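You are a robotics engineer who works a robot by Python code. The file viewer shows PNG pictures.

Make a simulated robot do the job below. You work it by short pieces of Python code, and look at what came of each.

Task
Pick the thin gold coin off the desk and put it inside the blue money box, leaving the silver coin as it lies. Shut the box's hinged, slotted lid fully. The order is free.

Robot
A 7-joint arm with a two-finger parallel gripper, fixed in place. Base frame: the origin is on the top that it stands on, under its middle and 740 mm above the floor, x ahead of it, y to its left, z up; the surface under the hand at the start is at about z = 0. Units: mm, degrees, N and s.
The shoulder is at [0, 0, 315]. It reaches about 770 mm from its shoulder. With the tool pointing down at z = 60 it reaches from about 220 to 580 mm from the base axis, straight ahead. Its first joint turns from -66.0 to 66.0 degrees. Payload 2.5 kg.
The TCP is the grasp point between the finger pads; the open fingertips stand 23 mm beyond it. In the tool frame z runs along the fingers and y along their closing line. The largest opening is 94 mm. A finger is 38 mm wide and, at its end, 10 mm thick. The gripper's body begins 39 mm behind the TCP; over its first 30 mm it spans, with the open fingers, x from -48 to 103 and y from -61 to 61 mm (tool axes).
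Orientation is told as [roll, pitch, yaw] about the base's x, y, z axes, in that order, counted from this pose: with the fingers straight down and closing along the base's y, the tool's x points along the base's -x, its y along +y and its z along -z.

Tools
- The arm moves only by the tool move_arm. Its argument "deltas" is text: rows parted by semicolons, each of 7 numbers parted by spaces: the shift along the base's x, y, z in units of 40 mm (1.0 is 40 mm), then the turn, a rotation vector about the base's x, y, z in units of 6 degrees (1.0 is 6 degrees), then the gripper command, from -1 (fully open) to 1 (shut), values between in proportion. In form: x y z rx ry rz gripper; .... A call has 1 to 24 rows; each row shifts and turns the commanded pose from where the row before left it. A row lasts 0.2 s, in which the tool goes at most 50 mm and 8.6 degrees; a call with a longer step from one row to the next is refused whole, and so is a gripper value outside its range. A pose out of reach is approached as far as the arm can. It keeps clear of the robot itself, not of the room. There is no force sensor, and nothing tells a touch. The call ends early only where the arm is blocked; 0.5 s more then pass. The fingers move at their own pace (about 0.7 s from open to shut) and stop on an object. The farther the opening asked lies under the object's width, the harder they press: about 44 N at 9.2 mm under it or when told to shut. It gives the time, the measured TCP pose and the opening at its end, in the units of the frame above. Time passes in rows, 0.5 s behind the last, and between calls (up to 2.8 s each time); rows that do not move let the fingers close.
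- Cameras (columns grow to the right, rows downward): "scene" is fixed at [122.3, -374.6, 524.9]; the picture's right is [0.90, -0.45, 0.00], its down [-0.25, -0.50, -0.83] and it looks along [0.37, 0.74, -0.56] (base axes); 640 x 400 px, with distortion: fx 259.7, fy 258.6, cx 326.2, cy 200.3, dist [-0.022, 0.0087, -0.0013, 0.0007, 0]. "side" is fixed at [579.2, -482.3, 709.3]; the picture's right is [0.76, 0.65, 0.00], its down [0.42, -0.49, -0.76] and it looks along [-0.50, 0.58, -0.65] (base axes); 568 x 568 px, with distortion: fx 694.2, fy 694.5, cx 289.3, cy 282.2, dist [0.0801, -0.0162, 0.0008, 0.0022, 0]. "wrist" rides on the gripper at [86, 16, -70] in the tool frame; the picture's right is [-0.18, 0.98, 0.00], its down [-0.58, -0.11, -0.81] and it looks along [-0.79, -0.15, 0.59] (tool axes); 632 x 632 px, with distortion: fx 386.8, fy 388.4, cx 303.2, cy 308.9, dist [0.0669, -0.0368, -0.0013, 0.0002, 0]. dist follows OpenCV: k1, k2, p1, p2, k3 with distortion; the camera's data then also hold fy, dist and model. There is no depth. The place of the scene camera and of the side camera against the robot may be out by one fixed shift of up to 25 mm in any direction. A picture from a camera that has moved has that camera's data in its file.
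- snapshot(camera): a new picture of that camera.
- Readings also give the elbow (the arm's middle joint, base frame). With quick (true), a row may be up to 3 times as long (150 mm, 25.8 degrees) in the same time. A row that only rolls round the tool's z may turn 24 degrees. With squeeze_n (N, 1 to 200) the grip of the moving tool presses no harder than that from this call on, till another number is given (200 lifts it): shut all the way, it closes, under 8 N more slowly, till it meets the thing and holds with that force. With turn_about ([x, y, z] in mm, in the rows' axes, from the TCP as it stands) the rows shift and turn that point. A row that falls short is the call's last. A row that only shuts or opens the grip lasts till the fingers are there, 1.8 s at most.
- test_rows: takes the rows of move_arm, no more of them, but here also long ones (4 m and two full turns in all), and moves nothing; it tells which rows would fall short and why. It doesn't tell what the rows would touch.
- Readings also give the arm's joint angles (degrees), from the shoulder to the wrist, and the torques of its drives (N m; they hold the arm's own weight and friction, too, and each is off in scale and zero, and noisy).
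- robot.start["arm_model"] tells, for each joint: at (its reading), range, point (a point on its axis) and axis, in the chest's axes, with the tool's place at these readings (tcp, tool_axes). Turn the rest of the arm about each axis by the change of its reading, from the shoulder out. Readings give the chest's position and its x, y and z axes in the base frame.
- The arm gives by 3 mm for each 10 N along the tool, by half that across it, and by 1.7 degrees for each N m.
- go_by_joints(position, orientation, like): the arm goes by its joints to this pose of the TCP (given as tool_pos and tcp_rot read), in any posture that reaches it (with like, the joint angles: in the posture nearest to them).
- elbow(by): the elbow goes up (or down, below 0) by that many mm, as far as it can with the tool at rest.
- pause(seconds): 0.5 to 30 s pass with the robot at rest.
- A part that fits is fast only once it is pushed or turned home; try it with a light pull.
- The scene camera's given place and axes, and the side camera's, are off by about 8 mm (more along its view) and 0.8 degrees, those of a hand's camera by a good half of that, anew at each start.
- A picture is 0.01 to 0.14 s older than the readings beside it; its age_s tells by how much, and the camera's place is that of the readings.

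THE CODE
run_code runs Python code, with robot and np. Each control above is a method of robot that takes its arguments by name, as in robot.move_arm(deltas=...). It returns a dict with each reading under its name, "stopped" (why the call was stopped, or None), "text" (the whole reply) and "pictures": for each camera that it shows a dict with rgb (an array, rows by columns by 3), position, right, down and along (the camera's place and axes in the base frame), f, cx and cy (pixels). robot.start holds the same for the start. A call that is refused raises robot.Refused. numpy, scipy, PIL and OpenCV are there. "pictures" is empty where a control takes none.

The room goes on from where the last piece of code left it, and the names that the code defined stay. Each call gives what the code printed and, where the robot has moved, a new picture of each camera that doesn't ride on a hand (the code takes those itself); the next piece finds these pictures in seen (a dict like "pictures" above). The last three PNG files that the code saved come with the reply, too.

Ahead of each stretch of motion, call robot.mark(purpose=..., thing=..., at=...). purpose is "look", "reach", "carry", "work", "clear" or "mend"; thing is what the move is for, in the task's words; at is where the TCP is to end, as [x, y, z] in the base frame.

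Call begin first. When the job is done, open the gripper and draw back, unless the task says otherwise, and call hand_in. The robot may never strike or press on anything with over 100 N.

Request:
begin()

```text
The code runs in /workdir/runs/start0.
clock: 0.0
tool_pos: [438.6, 64.6, 362.8]
tcp_rot: [-0.1, 0.0, -0.1]
gripper_width: 94.0
joint angles: [-8.8, 23.4, -0.5, 80.4, 0.2, 76.2, 8.2]
joint torques: [0.35, -10.21, 0.28, -5.45, -0.04, -0.01, 0.01]
elbow: [144.1, 23.0, 581.9]
chest position: [0.4, -0.6, 314.2]
chest axes: [[1.0, -0.0002, 0.0], [0.0002, 1.0, 0.0], [0.0, 0.0, 1.0]]
at 0 s; pictures: scene, side
```

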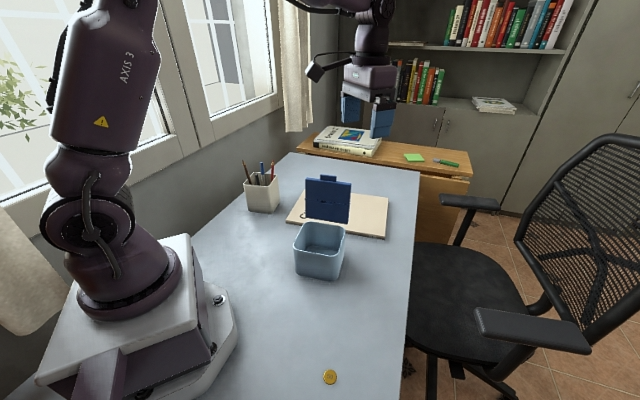

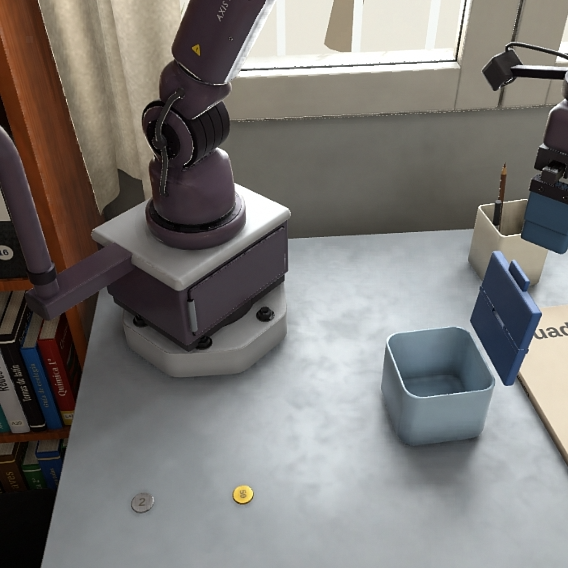

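```python
import numpy as np, cv2
from PIL import Image
print({k:(v if k!='pictures' else list(v.keys())) for k,v in robot.start.items()})
for c,p in robot.start['pictures'].items():
    print(c,{k:v for k,v in p.items() if k!='rgb'})
r=robot.snapshot(camera='wrist')
print(r['text'])
w=r['pictures']['wrist']; print({k:v for k,v in w.items() if k!='rgb'})
Image.fromarray(w['rgb']).save('w0.png')
sc=robot.start['pictures']['scene']['rgb']; sd=robot.start['pictures']['side']['rgb']
Image.fromarray(sc[150:400,230:430]).resize((800,1000),Image.BICUBIC).save('sc0.png')
Image.fromarray(sd[230:480,350:568]).resize((872,1000),Image.BICUBIC).save('sd0.png')
```

```text
{'stopped': None, 'text': 'clock: 0.0\ntool_pos: [438.6, 64.6, 362.8]\ntcp_rot: [-0.1, 0.0, -0.1]\ngripper_width: 94.0\njoint angles: [-8.8, 23.4, -0.5, 80.4, 0.2, 76.2, 8.2]\njoint torques: [0.35, -10.21, 0.28, -5.45, -0.04, -0.01, 0.01]\nelbow: [144.1, 23.0, 581.9]\nchest position: [0.4, -0.6, 314.2]\nchest axes: [[1.0, -0.0002, 0.0], [0.0002, 1.0, 0.0], [0.0, 0.0, 1.0]]', 'clock': 0.0, 'tool_pos': [438.6, 64.6, 362.8], 'tcp_rot': [-0.1, 0.0, -0.1], 'gripper_width': 94.0, 'joint angles': [-8.8, 23.4, -0.5, 80.4, 0.2, 76.2, 8.2], 'joint torques': [0.35, -10.21, 0.28, -5.45, -0.04, -0.01, 0.01], 'elbow': [144.1, 23.0, 581.9], 'chest position': [0.4, -0.6, 314.2], 'chest axes': [[1.0, -0.0002, 0.0], [0.0002, 1.0, 0.0], [0.0, 0.0, 1.0]], 'pictures': ['scene', 'wrist', 'side'], 'arm_model': {'at': [-8.76, 23.37, -0.53, 80.41, 0.21, 76.24, 8.24], 'range': [[-64.0, 64.0], [-84.0, 118.0], [-147.0, 147.0], [2.0, 147.0], [-164.0, 164.0], [-115.0, 115.0], [-172.0, 172.0]], 'point': [[0.0, 0.0, -115.0], [0.0, 0.0, 0.0], [35.3, 5.4, 82.6], [142.5, 21.7, 264.6], [241.2, 36.1, 268.3], [437.3, 64.4, 219.7], [437.3, 64.4, 155.7]],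 'axis': [[0.0, 0.0, -1.0], [-0.1523, 0.9883, 0.0], [0.392, 0.0604, 0.918], [-0.144, 0.9896, -0.0036], [0.9613, 0.139, -0.238], [-0.1431, 0.9897, 0.0], [-0.0001, 0.0, -1.0]], 'slides': [False, False, False, False, False, False, False], 'tcp': [437.2, 64.4, 48.7], 'tool_axes': [[-1.0, 0.0002, 0.0001], [0.0002, 1.0, 0.0], [-0.0001, 0.0, -1.0]]}}
scene {'position': array([ 122.3, -374.6,  524.9]), 'right': array([ 0.8952, -0.4456,  0.    ]), 'down': array([-0.2513, -0.5049, -0.8258]), 'along': array([ 0.3679,  0.7393, -0.564 ]), 'f': 259.7, 'cx': 326.2, 'cy': 200.3, 'fy': 258.6, 'dist': array([-0.022 ,  0.0087, -0.0013,  0.0007,  0.    ]), 'model': 'radial', 'age_s': 0.123}
wrist {'position': array([351.5,  78.7, 434.6]), 'right': array([ 1.852e-01,  9.827e-01, -2.000e-04]), 'down': array([ 0.5808, -0.1092,  0.8067]), 'along': array([ 0.7928, -0.1495, -0.5909]), 'f': 386.8, 'cx': 303.2, 'cy': 308.9, 'fy': 388.4, 'dist': array([ 0.0669, -0.0368, -0.0013,  0.0002,  0.    ]), 'model': 'radial', 'age_s': 0.117}
side {'position': array([ 579.2, -482.3,  709.3]), 'right': array([0.757 , 0.6534, 0.    ]), 'down': array([ 0.4217, -0.4885, -0.7639]), 'along': array([-0.4991,  0.5783, -0.6453]), 'f': 694.2, 'cx': 289.3, 'cy': 282.2, 'fy': 694.5, 'dist': array([ 0.0801, -0.0162,  0.0008,  0.0022,  0.    ]), 'model': 'radial', 'age_s': 0.113}
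taken
{'position': array([351.5,  78.7, 434.6]), 'right': array([ 1.852e-01,  9.827e-01, -2.000e-04]), 'down': array([ 0.5808, -0.1092,  0.8067]), 'along': array([ 0.7928, -0.1495, -0.5909]), 'f': 386.8, 'cx': 303.2, 'cy': 308.9, 'fy': 388.4, 'dist': array([ 0.0669, -0.0368, -0.0013,  0.0002,  0.    ]), 'model': 'radial', 'age_s': 0.117}
at 0 s; pictures: w0.png, sc0.png, sd0.png
```

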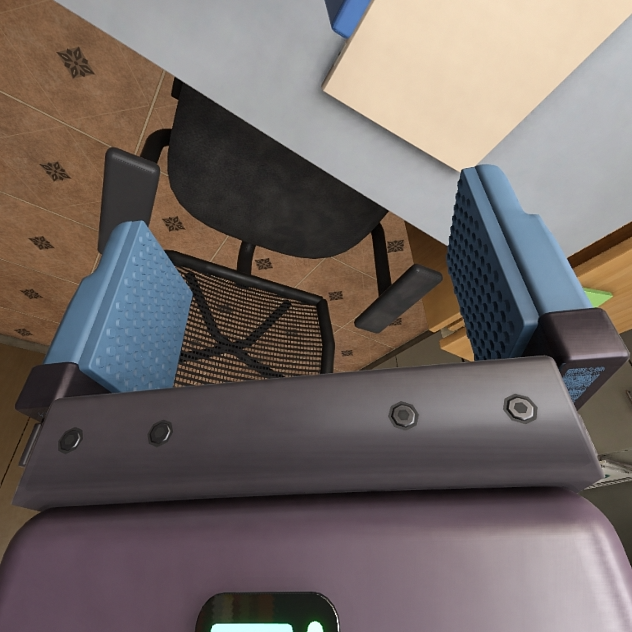

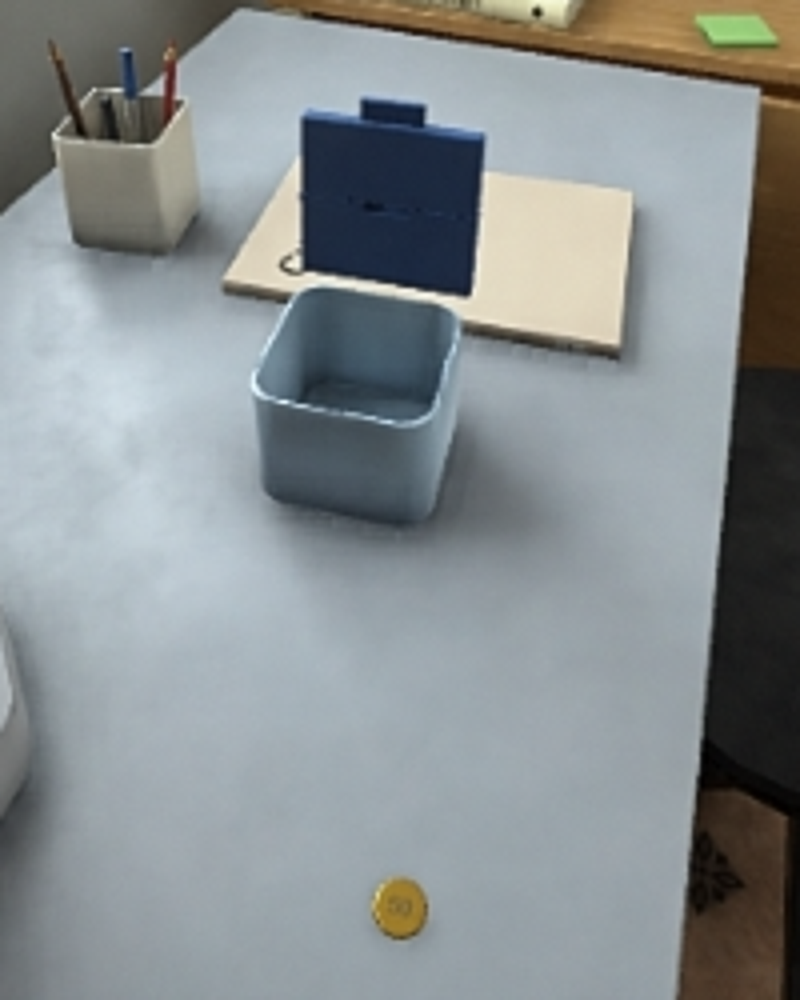

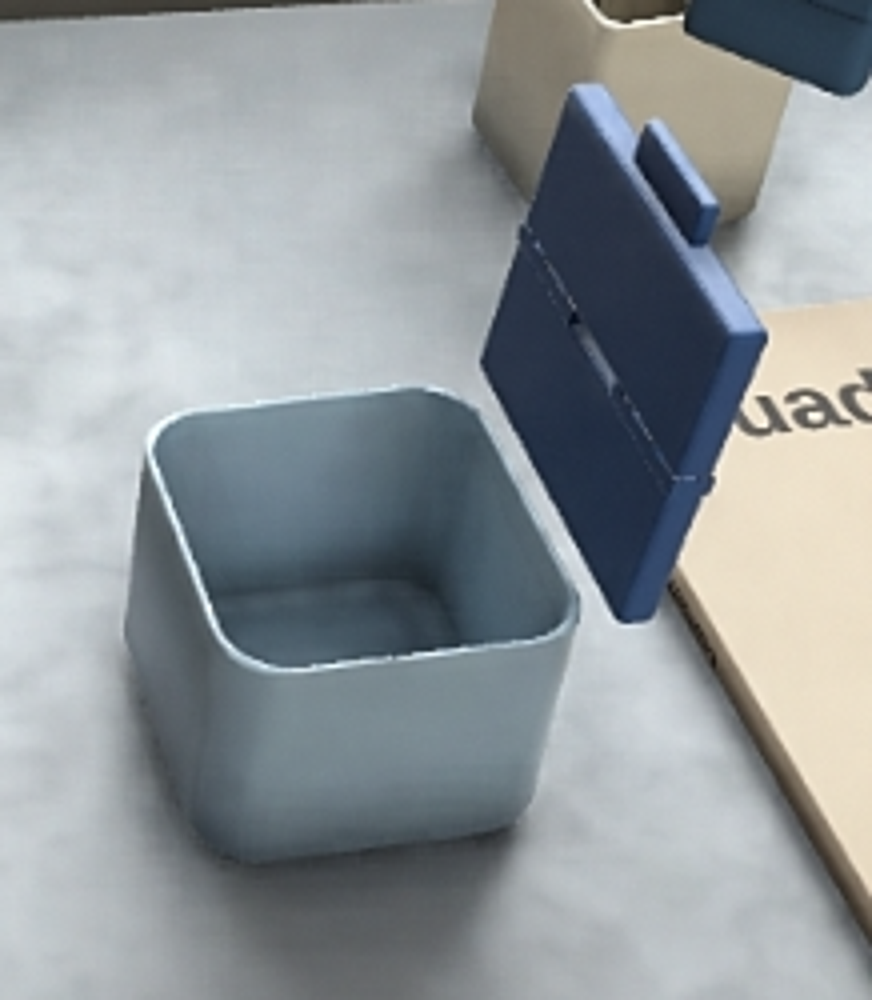

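```python
def K(p): return np.array([[p['f'],0,p['cx']],[0,p.get('fy',p['f']),p['cy']],[0,0,1]])
def Rm(p): return np.array([p['right'],p['down'],p['along']],float)
def ray(p,uv):
    n=cv2.undistortPointsIter(np.array([[uv]],float),K(p),np.array(p['dist'],float),None,None,(3,100,1e-9))[0,0]
    d=Rm(p).T@np.array([n[0],n[1],1.]); return np.array(p['position'],float),d/np.linalg.norm(d)
def onz(p,uv,z=0):
    o,d=ray(p,uv); return o+d*(z-o[2])/d[2]
def proj(p,X):
    X=np.atleast_2d(np.array(X,float)); Xc=(X-np.array(p['position']))@Rm(p).T
    return cv2.projectPoints(Xc,np.zeros(3),np.zeros(3),K(p),np.array(p['dist'],float))[0][:,0]
def tri(*obs):
    A=np.zeros((3,3));b=np.zeros(3);R=[]
    for p,uv in obs:
        o,d=ray(p,uv);M=np.eye(3)-np.outer(d,d);A+=M;b+=M@o;R.append((o,M))
    X=np.linalg.solve(A,b);return X,[round(float(np.linalg.norm(M@(X-o))),1) for o,M in R]
np.set_printoptions(precision=1,suppress=True)
S0=robot.start['pictures']['scene'];D0=robot.start['pictures']['side'];W0=w
def s2(u,v): return (230+(u+.5)/4-.5,150+(v+.5)/4-.5)
def d2(u,v): return (350+(u+.5)/4-.5,230+(v+.5)/4-.5)
print('coin',tri((S0,s2(400,908)),(D0,(243,494))), onz(S0,s2(400,908)),onz(D0,(243,494)))
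print('silver',onz(D0,(142.5,502)))
for n,a,b in [('lid topL',(303,117),(571,90)),('lid topR',(483,138),(727,335)),('lid botL',(302,269),(481,362)),('lid botR',(471,295),(618,620)),('tabL',(361,100),(643,125)),('tabR',(425,107),(703,208)),('slot',(385,208),(596,354))]:
    print(n,tri((S0,s2(*a)),(D0,d2(*b))))
def crop(p,x0,y0,x1,y1,s,name):
    Image.fromarray(p['rgb'][y0:y1,x0:x1]).resize(((x1-x0)*s,(y1-y0)*s),Image.BICUBIC).save(name)
crop(D0,110,450,290,540,6,'a.png')
crop(S0,280,165,370,295,8,'b.png')
crop(D0,60,90,320,400,3,'c.png')
```

```text
coin (array([ 225.5, -172.5,  -26.3]), [14.0, 14.0]) [ 217.8 -196.1    0. ] [ 237.9 -169.     0. ]
silver [ 157.6 -251.     0. ]
lid topL (array([332.6, 170.9, 197.9]), [3.4, 3.4])
lid topR (array([417.9,  91.6, 203.8]), [5.3, 5.3])
lid botL (array([324.5, 169.3,  80.6]), [5.6, 5.6])
lid botR (array([412.1,  87.6,  87.8]), [7.9, 7.9])
tabL (array([363.4, 148.8, 213.8]), [3.6, 3.6])
tabR (array([393.9, 121.7, 215.8]), [4.7, 4.7])
slot (array([372. , 133.5, 139.5]), [5.0, 5.0])
at 0 s; pictures: a.png, b.png, c.png
```

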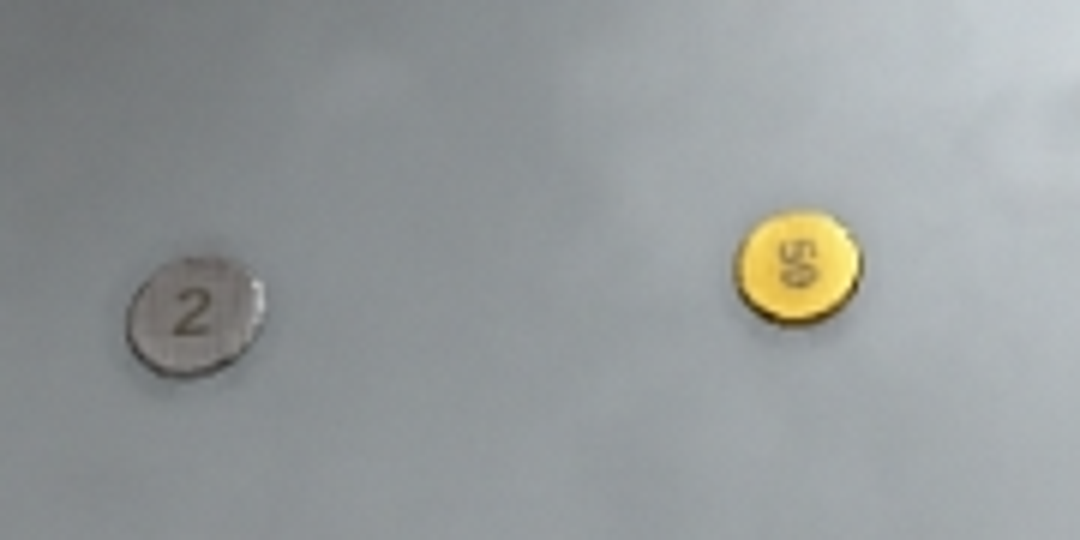

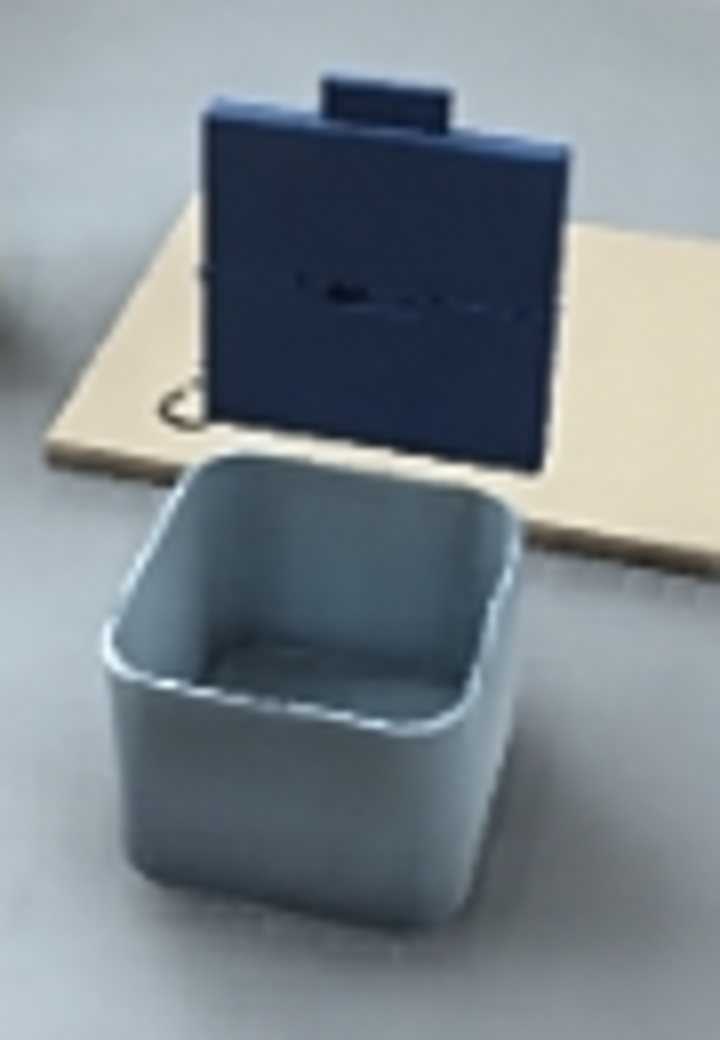

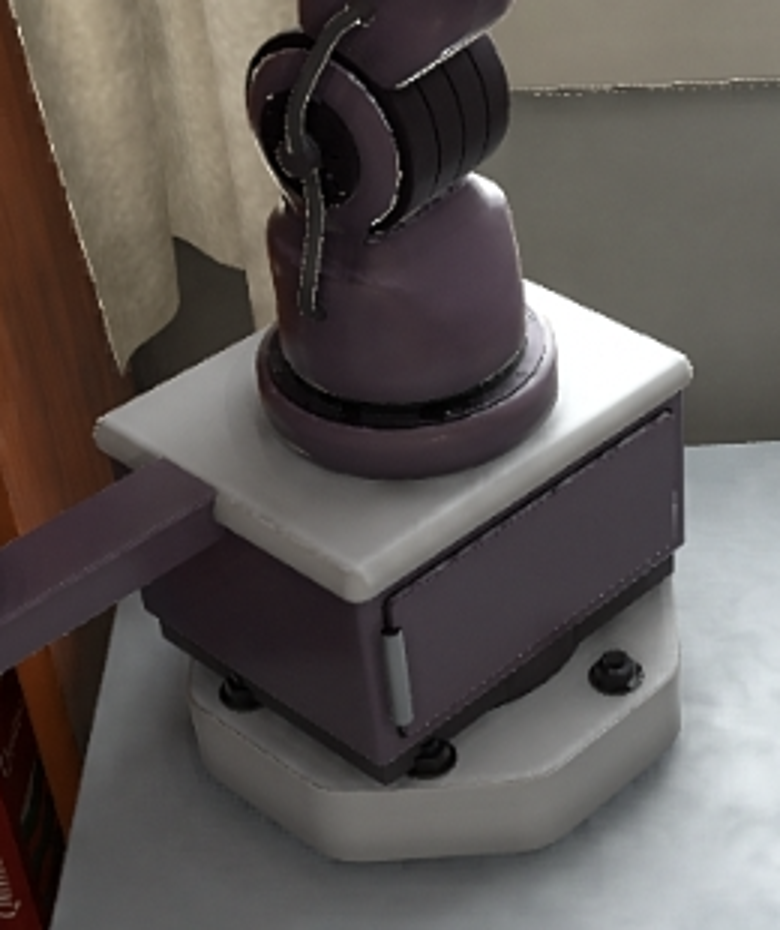

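```python
from scipy.spatial.transform import Rotation as Rot
for z in (110,130,150): print(z,onz(D0,(42,300),z),onz(D0,(120,255),z))
print(proj(D0,[[0,0,0],[0,0,160],[0,0,315],[122,-375,525]]),proj(S0,[[0,0,0],[0,0,160],[0,0,315]]))
def gcmd(wd): return float(np.clip(1-wd/47.,-1,1))
cmd={'p':np.array(robot.start['tool_pos'],float),'R':Rot.from_euler('xyz',robot.start['tcp_rot'],degrees=True),'w':94.}
def rows_to(p,rpy=None,wd=None,n=None,vmax=42.,state=None):
    st=state or cmd
    p=np.array(p,float);R=st['R'] if rpy is None else Rot.from_euler('xyz',rpy,degrees=True)
    wd=st['w'] if wd is None else wd
    dp=p-st['p'];rv=(R*st['R'].inv()).as_rotvec(degrees=True)
    if n is None: n=max(2,int(np.ceil(max(np.linalg.norm(dp)/vmax,np.linalg.norm(rv)/8.)*1.5)))
    t=np.linspace(0,1,n+1);s=3*t**2-2*t**3;ds=np.diff(s)
    rows=[list(dp*k/40)+list(rv*k/6)+[gcmd(st['w']+(wd-st['w'])*ss)] for k,ss in zip(ds,s[1:])]
    return rows,{'p':p,'R':R,'w':wd}
def txt(rows): return '; '.join(' '.join('%.5f'%x for x in r) for r in rows)
def run(rows,new,**kw):
    r=robot.move_arm(deltas=txt(rows),**kw);cmd.update(new);print(r['text']);return r
rows,new=rows_to([226,-184,115],[0,0,25],50)
print(len(rows),robot.test_rows(deltas=txt(rows))['text'])
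```

```text
110 [-102.6 -180.3  110. ] [-102.1  -55.3  110. ]
130 [ -79.8 -190.4  130. ] [-79.3 -69.5 130. ]
150 [ -57.  -200.5  150. ] [-56.6 -83.8 150. ]
[[ 205.8  324.2]
 [ 196.4  236.8]
 [ 184.8  130.7]
 [-194.    99.2]] [[191.9 333.3]
 [164.1 283.7]
 [123.8 211. ]]
15 every row is in reach
at 0 s; pictures: scene, side
```

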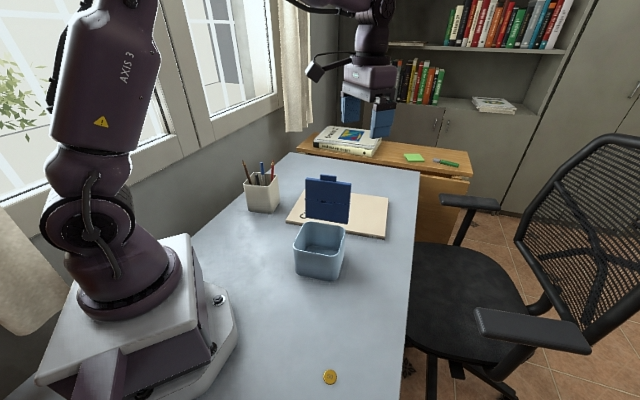

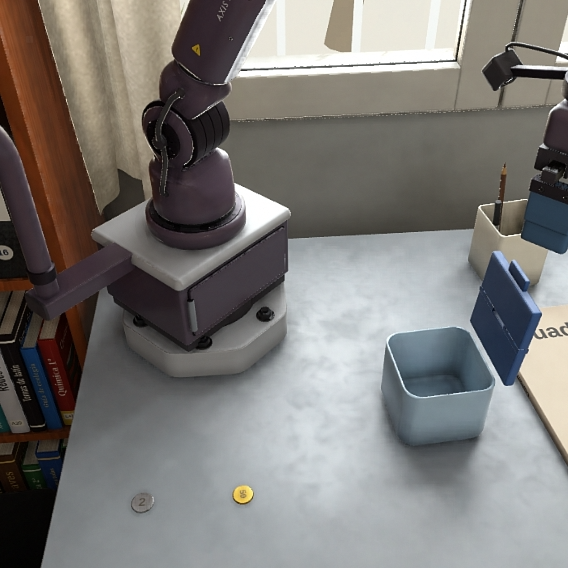

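```python
rows,new=rows_to([226,-184,100],[0,0,45],50,n=15)
t=robot.test_rows(deltas=txt(rows))['text'];print(t)
if 'every row' in t:
    robot.mark(purpose='reach',thing='thin gold coin',at=[226,-184,100])
    r1=run(rows,new)
    W1=robot.snapshot(camera='wrist')['pictures']['wrist'];Image.fromarray(W1['rgb']).save('w1.png')
    print({k:v for k,v in W1.items() if k!='rgb'})
```

```text
every row is in reach
clock: 3.7
tool_pos: [224.2, -184.3, 99.7]
tcp_rot: [0.0, -0.1, 45.2]
gripper_width: 50.2
joint angles: [40.3, 32.5, 1.0, 131.9, -1.8, 15.7, -82.9]
joint torques: [0.38, -8.17, 0.57, -2.33, 0.05, -0.07, -0.03]
elbow: [137.8, -120.0, 551.9]
joints allow a turn about the tool's z of: [320.0, -130.0]
chest position: [0.4, -0.6, 314.2]
chest axes: [[1.0, 0.0, 0.0], [0.0, 1.0, 0.0], [0.0, 0.0, 1.0]]
{'position': array([ 151.7, -235.8,  171.5]), 'right': array([-0.6,  0.8,  0. ]), 'down': array([0.5, 0.3, 0.8]), 'along': array([ 0.7,  0.5, -0.6]), 'f': 386.8, 'cx': 303.2, 'cy': 308.9, 'fy': 388.4, 'dist': array([ 0.1, -0. , -0. ,  0. ,  0. ]), 'model': 'radial', 'age_s': 0.102}
at 4 s; pictures: scene, side, w1.png
```

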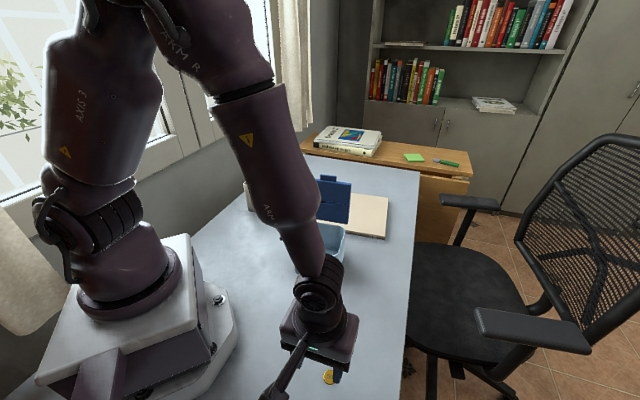

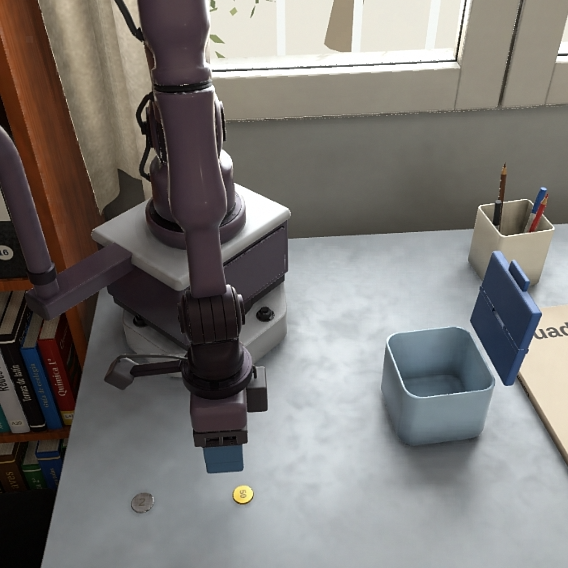

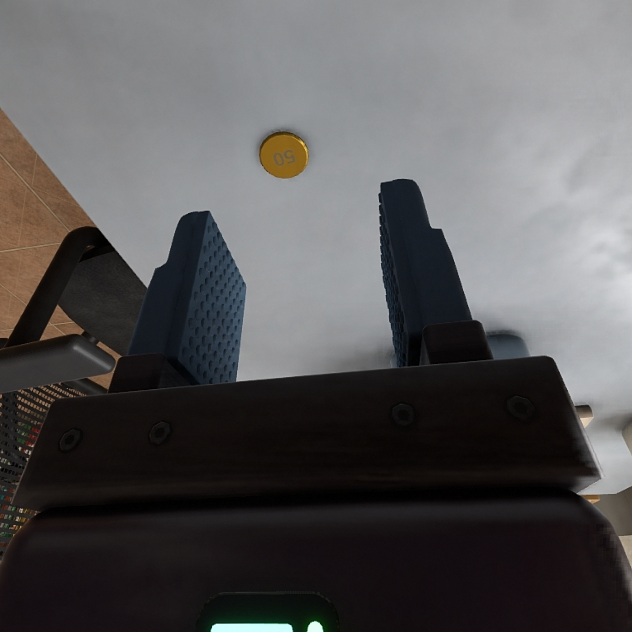

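```python
np.set_printoptions(precision=2,suppress=True)
S1,D1=seen['scene'],seen['side']
def toolR(r): return Rot.from_euler('xyz',r['tcp_rot'],degrees=True).as_matrix()@np.diag([-1,1,-1.])
def t2b(r,X): return np.array(r['tool_pos'])+np.atleast_2d(X)@toolR(r).T
def b2t(r,X): return (np.atleast_2d(X)-np.array(r['tool_pos']))@toolR(r)
def goldmask(p):
    a=p['rgb'].astype(int);return ((a[...,0]-a[...,2]>70)&(a[...,1]-a[...,2]>45)).astype(np.uint8)
m=goldmask(W1);m[200:]=0;m[:,:220]=0
c=max(cv2.findContours(m,cv2.RETR_EXTERNAL,cv2.CHAIN_APPROX_NONE)[0],key=len)[:,0]
P=np.array([onz(W1,tuple(map(float,q)),2.0) for q in c])
A=np.c_[2*P[:,:2],np.ones(len(P))];s=np.linalg.lstsq(A,(P[:,:2]**2).sum(1),rcond=None)[0];print('coin',s[:2],2*np.sqrt(s[2]+s[0]**2+s[1]**2), b2t(r1,[s[0],s[1],2]))
print('cam in tool',b2t(r1,W1['position']),b2t(robot.start,W0['position']))
for nm,r,p,h in (('w1',r1,W1,25.1),('w0',robot.start,W0,47)):
    print(nm,proj(p,t2b(r,[[19,-h,23],[-19,-h,23],[19,h,23],[-19,h,23],[19,-h-10,23],[19,h+10,23]])))
crop(W1,140,110,480,380,3,'a.png');crop(D1,180,410,280,520,9,'b.png')
print(proj(D1,t2b(r1,[[19,-35,23],[-19,-35,23]])))
```

```text
coin [ 245.64 -182.18] 22.3237840226723 [[-16.44 -13.72  97.73]]
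cam in tool [[ 87.5   15.16 -71.95]] [[ 87.12  13.82 -71.82]]
w1 [[213.01 201.14]
 [250.54 282.7 ]
 [383.49 173.68]
 [385.31 265.76]
 [181.41 205.92]
 [420.68 167.34]]
w0 [[146.98 208.8 ]
 [197.77 287.53]
 [471.76 156.2 ]
 [453.24 255.29]
 [116.38 213.3 ]
 [512.39 149.13]]
[[202.97 484.98]
 [239.45 482.38]]
at 4 s; pictures: a.png, b.png
```

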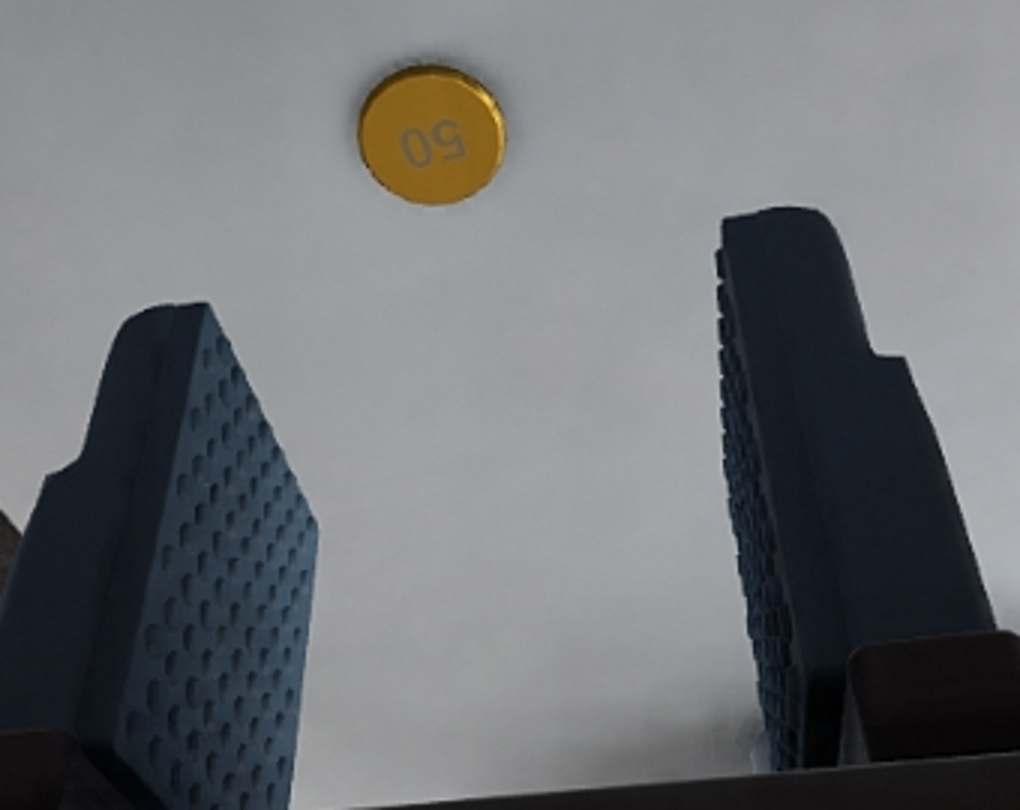

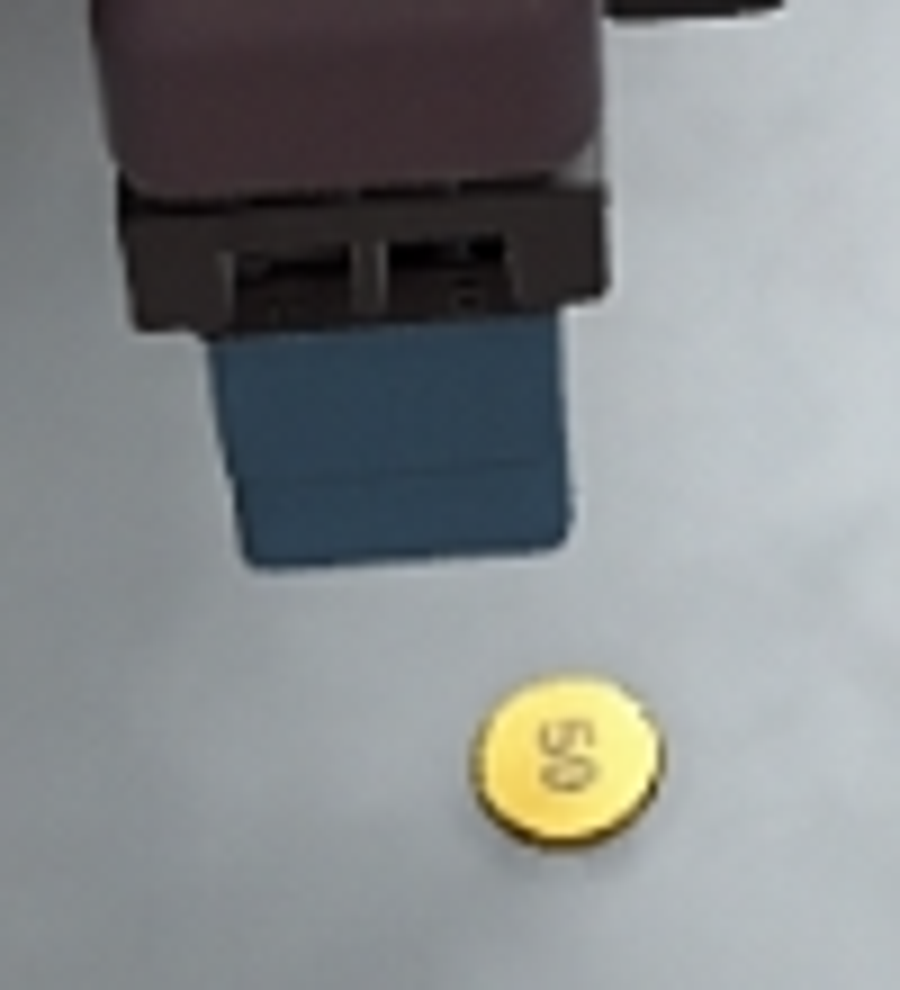

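```python
rows,new=rows_to([245.5,-182.8,29],[0,0,45],40,n=7)
robot.mark(purpose='reach',thing='thin gold coin',at=[245.5,-182.8,23])
r2=run(rows,new)
W2=robot.snapshot(camera='wrist')['pictures']['wrist'];Image.fromarray(W2['rgb']).save('w2.png')
def coinfit(p,r,z=2.0):
    m=goldmask(p)
    cs=cv2.findContours(m,cv2.RETR_EXTERNAL,cv2.CHAIN_APPROX_NONE)[0]
    cs=[c for c in cs if 200<c[:,0,0].mean()<400 and c[:,0,1].mean()<370]
    c=max(cs,key=len)[:,0]
    P=np.array([onz(p,tuple(map(float,q)),z) for q in c])
    A=np.c_[2*P[:,:2],np.ones(len(P))];s=np.linalg.lstsq(A,(P[:,:2]**2).sum(1),rcond=None)[0]
    print('coin',s[:2],2*np.sqrt(s[2]+s[0]**2+s[1]**2), b2t(r,[s[0],s[1],z]));return c
c2=coinfit(W2,r2)
crop(W2,160,140,460,380,3,'a.png')
```

```text
clock: 5.7
tool_pos: [242.4, -183.9, 28.8]
tcp_rot: [0.1, -0.1, 45.2]
gripper_width: 40.5
joint angles: [37.4, 48.2, 0.3, 124.7, -2.0, 7.3, -80.4]
joint torques: [-0.23, -10.36, 0.37, -1.88, 0.02, 0.03, 0.05]
elbow: [192.5, -144.6, 495.0]
joints allow a turn about the tool's z of: [320.0, -150.0]
chest position: [0.4, -0.6, 314.2]
chest axes: [[1.0, 0.0, 0.0], [0.0, 1.0, 0.0], [0.0, 0.0, 1.0]]
coin [ 248.32 -181.25] 16.075476810115507 [[-6.01 -2.38 26.81]]
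at 6 s; pictures: scene, side, w2.png, a.png
```

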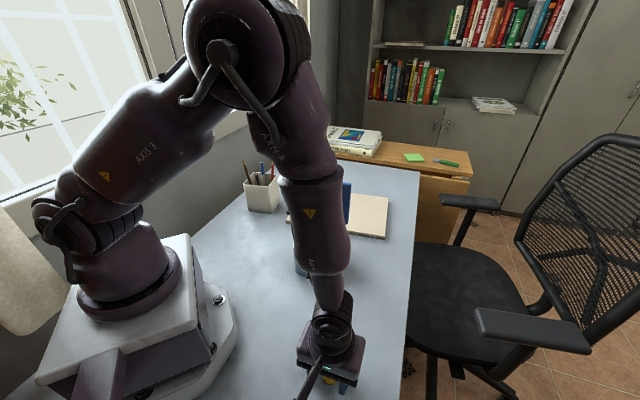

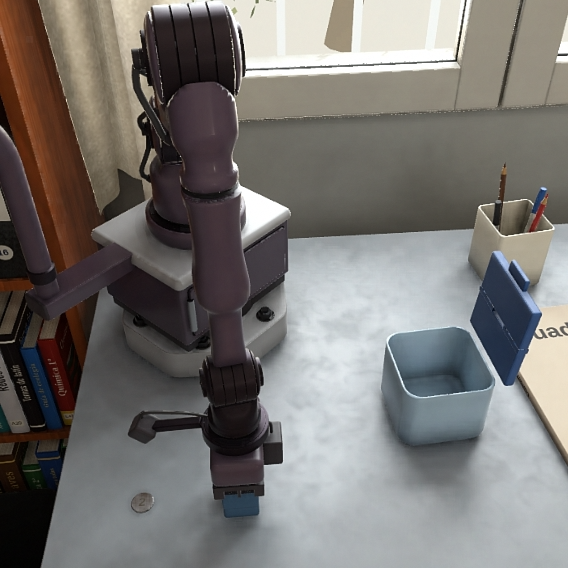

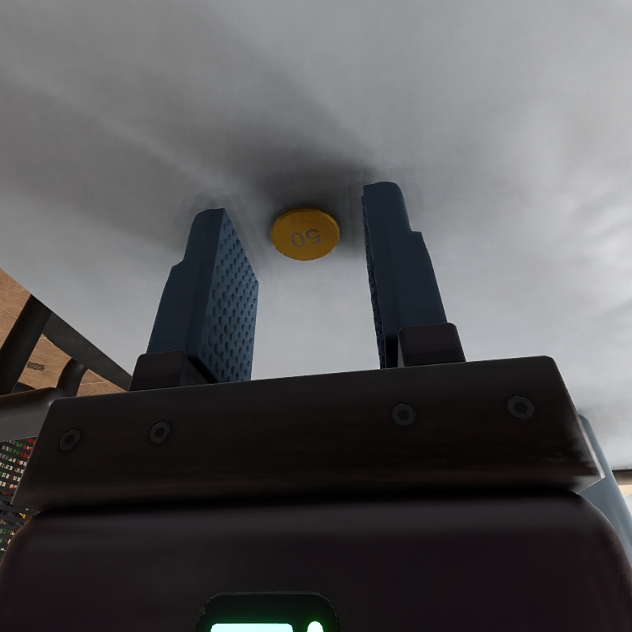

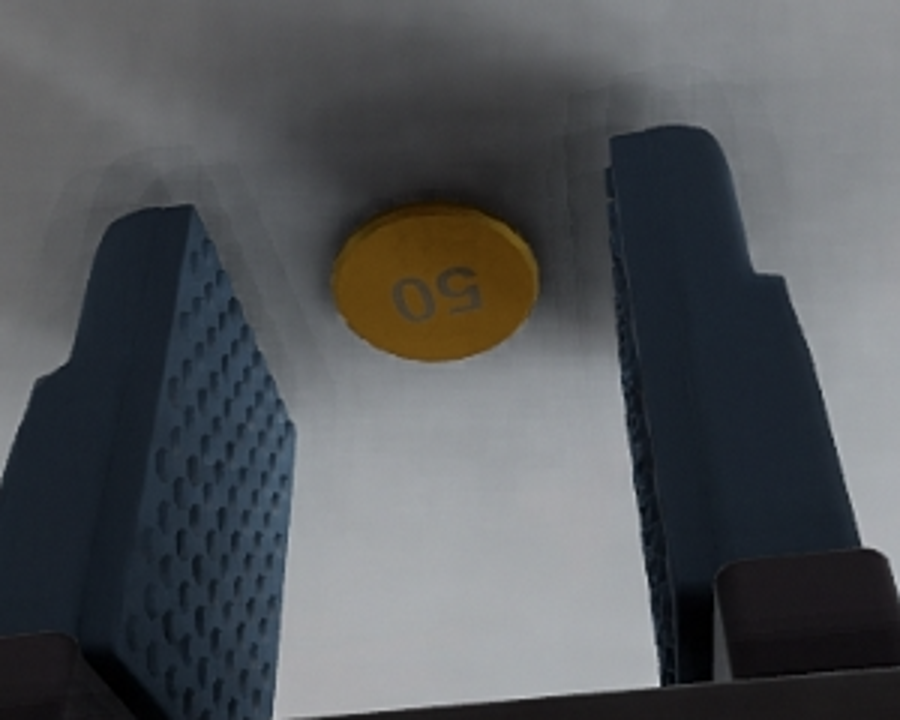

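```python
def goldmask(p):
    a=cv2.GaussianBlur(p['rgb'].astype(np.float32),(0,0),0.7);return ((a[...,0]-a[...,2])/(a[...,0]+a[...,2]+8)>0.38).astype(np.uint8)
for z in (0,1.5,3):
    print(z);c1=coinfit(W1,r1,z);c2=coinfit(W2,r2,z)
e1=cv2.fitEllipse(c1);e2=cv2.fitEllipse(c2);print(e1,e2)
print(tri((W1,e1[0]),(W2,e2[0])))
print(proj(W2,t2b(r2,[[19,-20.2,23],[-19,-20.2,23],[19,20.2,23],[-19,20.2,23],[0,0,23],[0,0,26.5]])))
crop(seen['side'],200,470,290,540,10,'a.png')
```

```text
0
coin [ 246.63 -181.98] 22.826297535172984 [[-17.28 -14.28  99.73]]
coin [ 247.37 -180.84] 23.47922631700039 [[-5.62 -1.42 28.81]]
1.5
coin [ 245.8  -182.45] 22.626650617966376 [[-16.36 -14.03  98.23]]
coin [ 246.23 -181.65] 23.12738975880161 [[-4.25 -1.18 27.31]]
3
coin [ 244.97 -182.92] 22.427003700742514 [[-15.45 -13.77  96.73]]
coin [ 245.09 -182.45] 22.77555320060051 [[-2.88 -0.93 25.8 ]]
((283.23382568359375, 154.47109985351562), (44.084041595458984, 47.03300857543945), 106.02355194091797) ((304.6683349609375, 232.76226806640625), (52.053955078125, 67.04743194580078), 88.23307037353516)
(array([ 243.97, -183.4 ,    3.72]), [0.1, 0.1])
[[226.37 194.99]
 [261.61 279.2 ]
 [365.52 172.2 ]
 [371.24 265.14]
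 [305.92 233.73]
 [305.85 226.34]]
at 6 s; pictures: a.png
```

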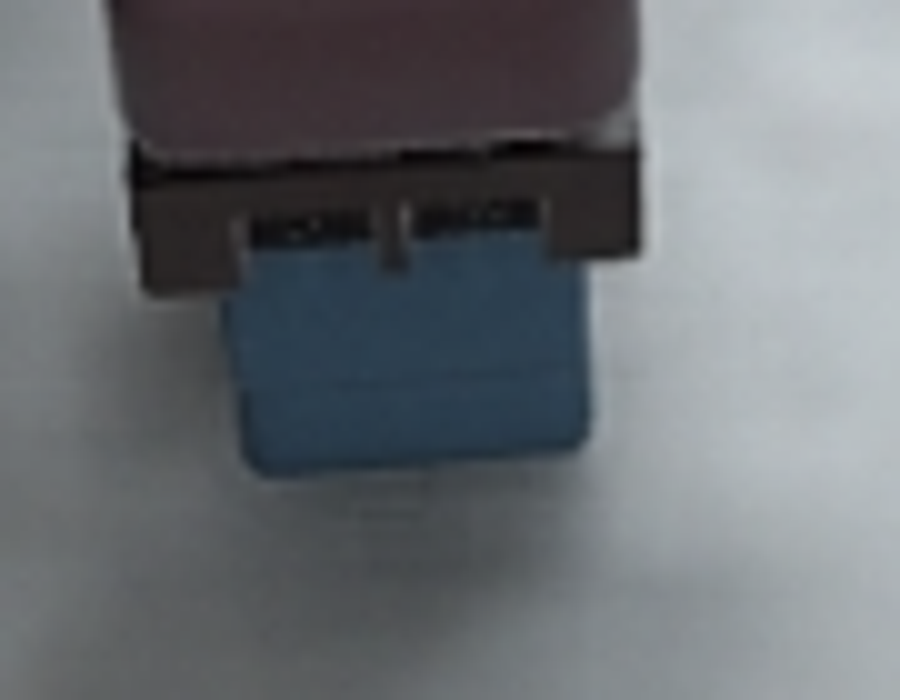

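```python
rows,new=rows_to([246.5,-182.3,22.0],[0,0,45],34,n=3)
r3=run(rows,new)
W3=robot.snapshot(camera='wrist')['pictures']['wrist']
c3=coinfit(W3,r3,1.5);print(cv2.fitEllipse(c3))
crop(W3,160,140,460,380,3,'a.png')
```

```text
clock: 7.0
tool_pos: [245.6, -182.4, 23.6]
tcp_rot: [0.1, -0.1, 45.2]
gripper_width: 34.2
joint angles: [37.0, 49.5, 0.3, 124.0, -1.9, 6.8, -80.1]
joint torques: [0.72, -9.6, 0.44, -1.81, -0.05, 0.08, -0.03]
elbow: [197.6, -147.1, 489.1]
joints allow a turn about the tool's z of: [320.0, -160.0]
chest position: [0.4, -0.6, 314.2]
chest axes: [[1.0, 0.0, 0.0], [0.0, 1.0, 0.0], [0.0, 0.0, 1.0]]
coin [ 246.87 -182.65] 23.0543546974409 [[-0.67 -1.11 22.1 ]]
((306.00665283203125, 240.04849243164062), (53.29448699951172, 69.89379119873047), 88.62008666992188)
at 7 s; pictures: scene, side, a.png
```

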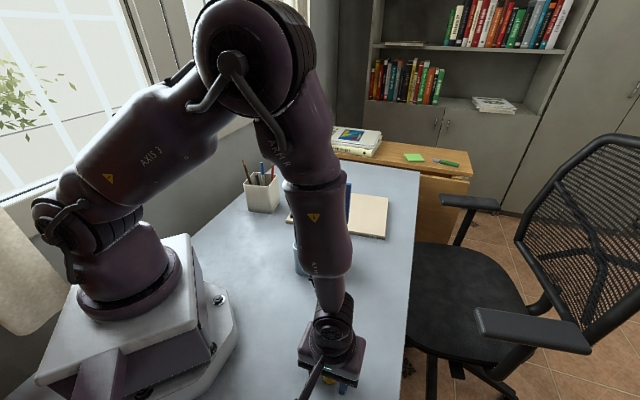

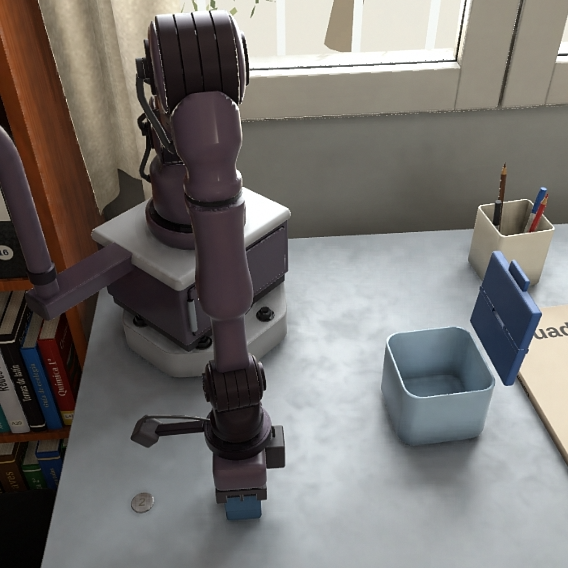

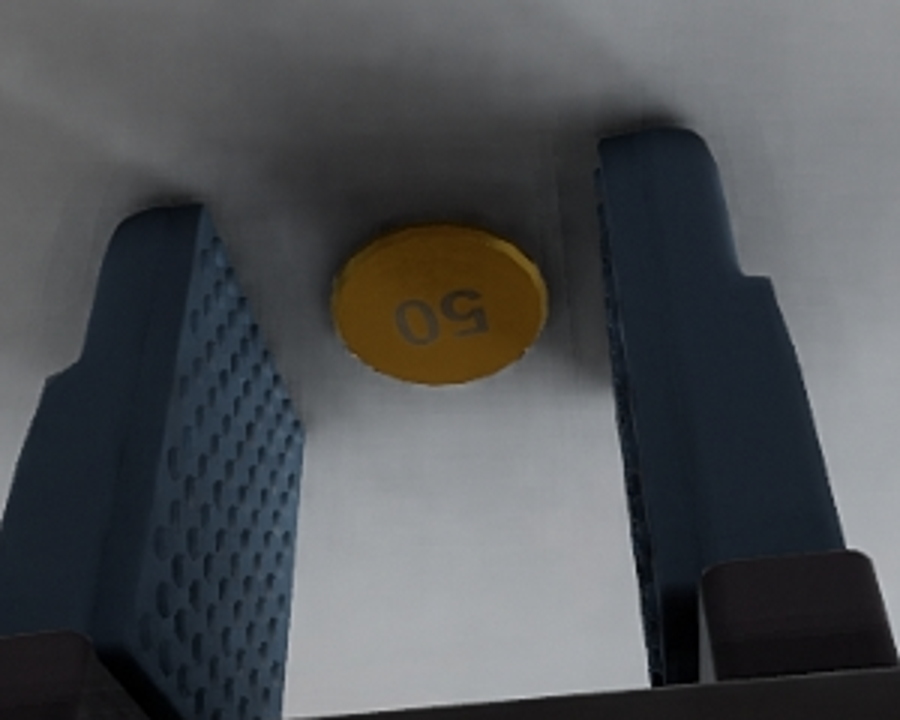

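```python
robot.mark(purpose='reach',thing='thin gold coin',at=[246,-182.3,23])
r4=run([[0,0,0,0,0,0,1]],{'w':0.},squeeze_n=20)
W4=robot.snapshot(camera='wrist')['pictures']['wrist']
crop(W4,160,140,460,380,3,'a.png')
```

```text
clock: 8.0
tool_pos: [245.7, -182.4, 23.5]
tcp_rot: [0.1, -0.1, 45.2]
gripper_width: 22.9
joint angles: [37.0, 49.5, 0.3, 124.0, -1.9, 6.8, -80.1]
joint torques: [0.24, -9.68, 0.36, -1.46, -0.03, -0.06, -0.03]
elbow: [197.6, -147.1, 489.1]
joints allow a turn about the tool's z of: [320.0, -160.0]
chest position: [0.4, -0.6, 314.2]
chest axes: [[1.0, 0.0, 0.0], [0.0, 1.0, 0.0], [0.0, 0.0, 1.0]]
at 8 s; pictures: scene, side, a.png
```

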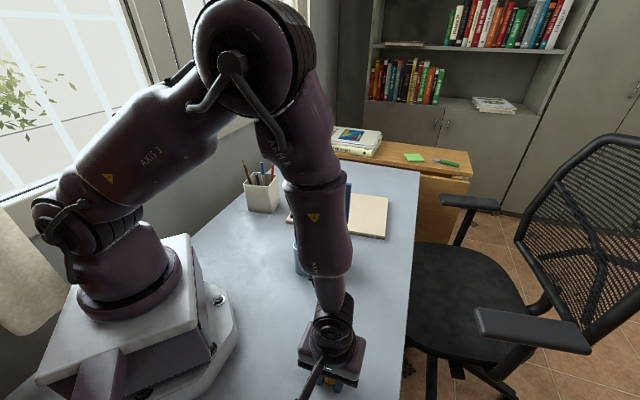

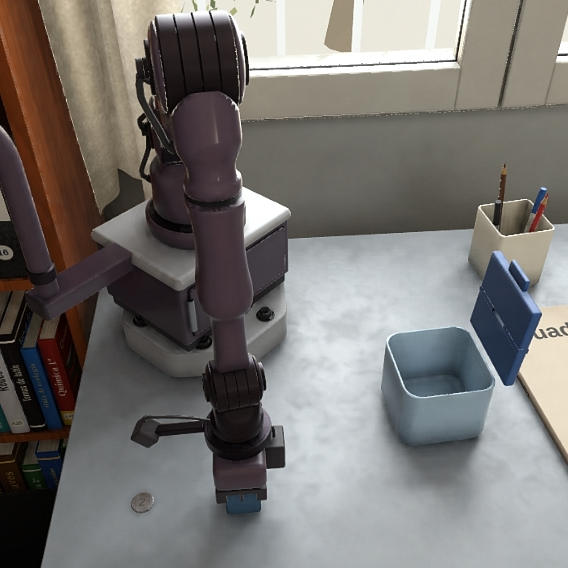

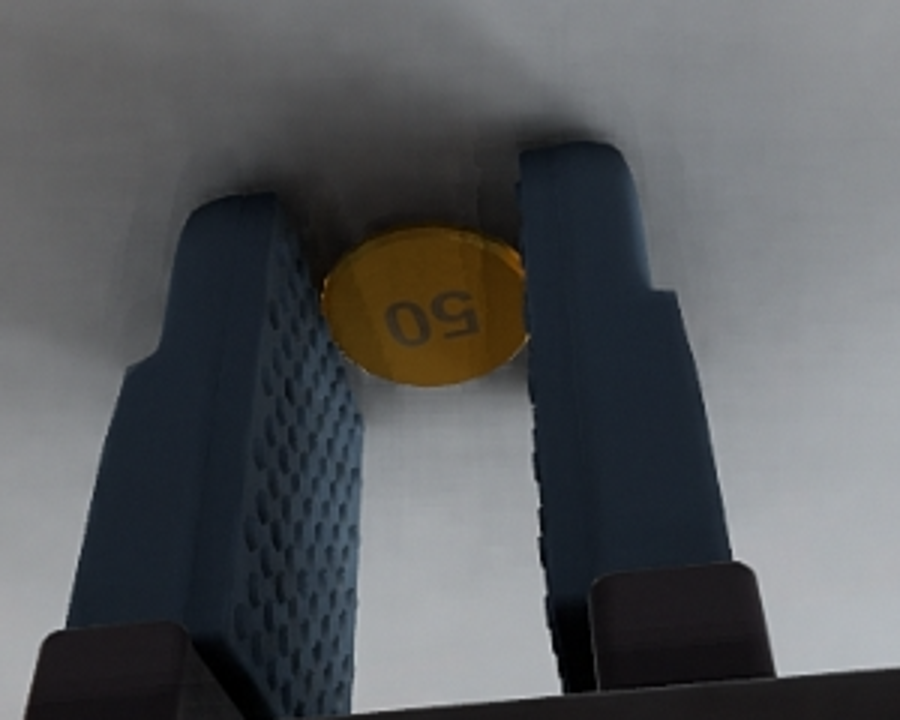

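```python
crop(S0,325,70,410,150,11,'a.png');crop(D0,490,150,568,270,8,'b.png');crop(W0,290,0,490,200,5,'c.png')
for h in (47,57):
    print(h,proj(S0,t2b(robot.start,[[19,-h,23],[-19,-h,23],[19,h,23],[-19,h,23]])),proj(D0,t2b(robot.start,[[19,-h,23],[-19,-h,23],[19,h,23],[-19,h,23]])))
```

```text
47 [[373.25 138.76]
 [389.02 135.69]
 [348.65 124.89]
 [363.15 122.51]] [[527.21 248.35]
 [570.18 266.39]
 [574.32 202.3 ]
 [615.45 217.35]]
57 [[376.27 140.46]
 [392.19 137.3 ]
 [346.38 123.61]
 [360.75 121.29]] [[521.74 253.71]
 [564.92 272.11]
 [578.92 197.82]
 [619.86 212.59]]
at 8 s; pictures: a.png, b.png, c.png
```

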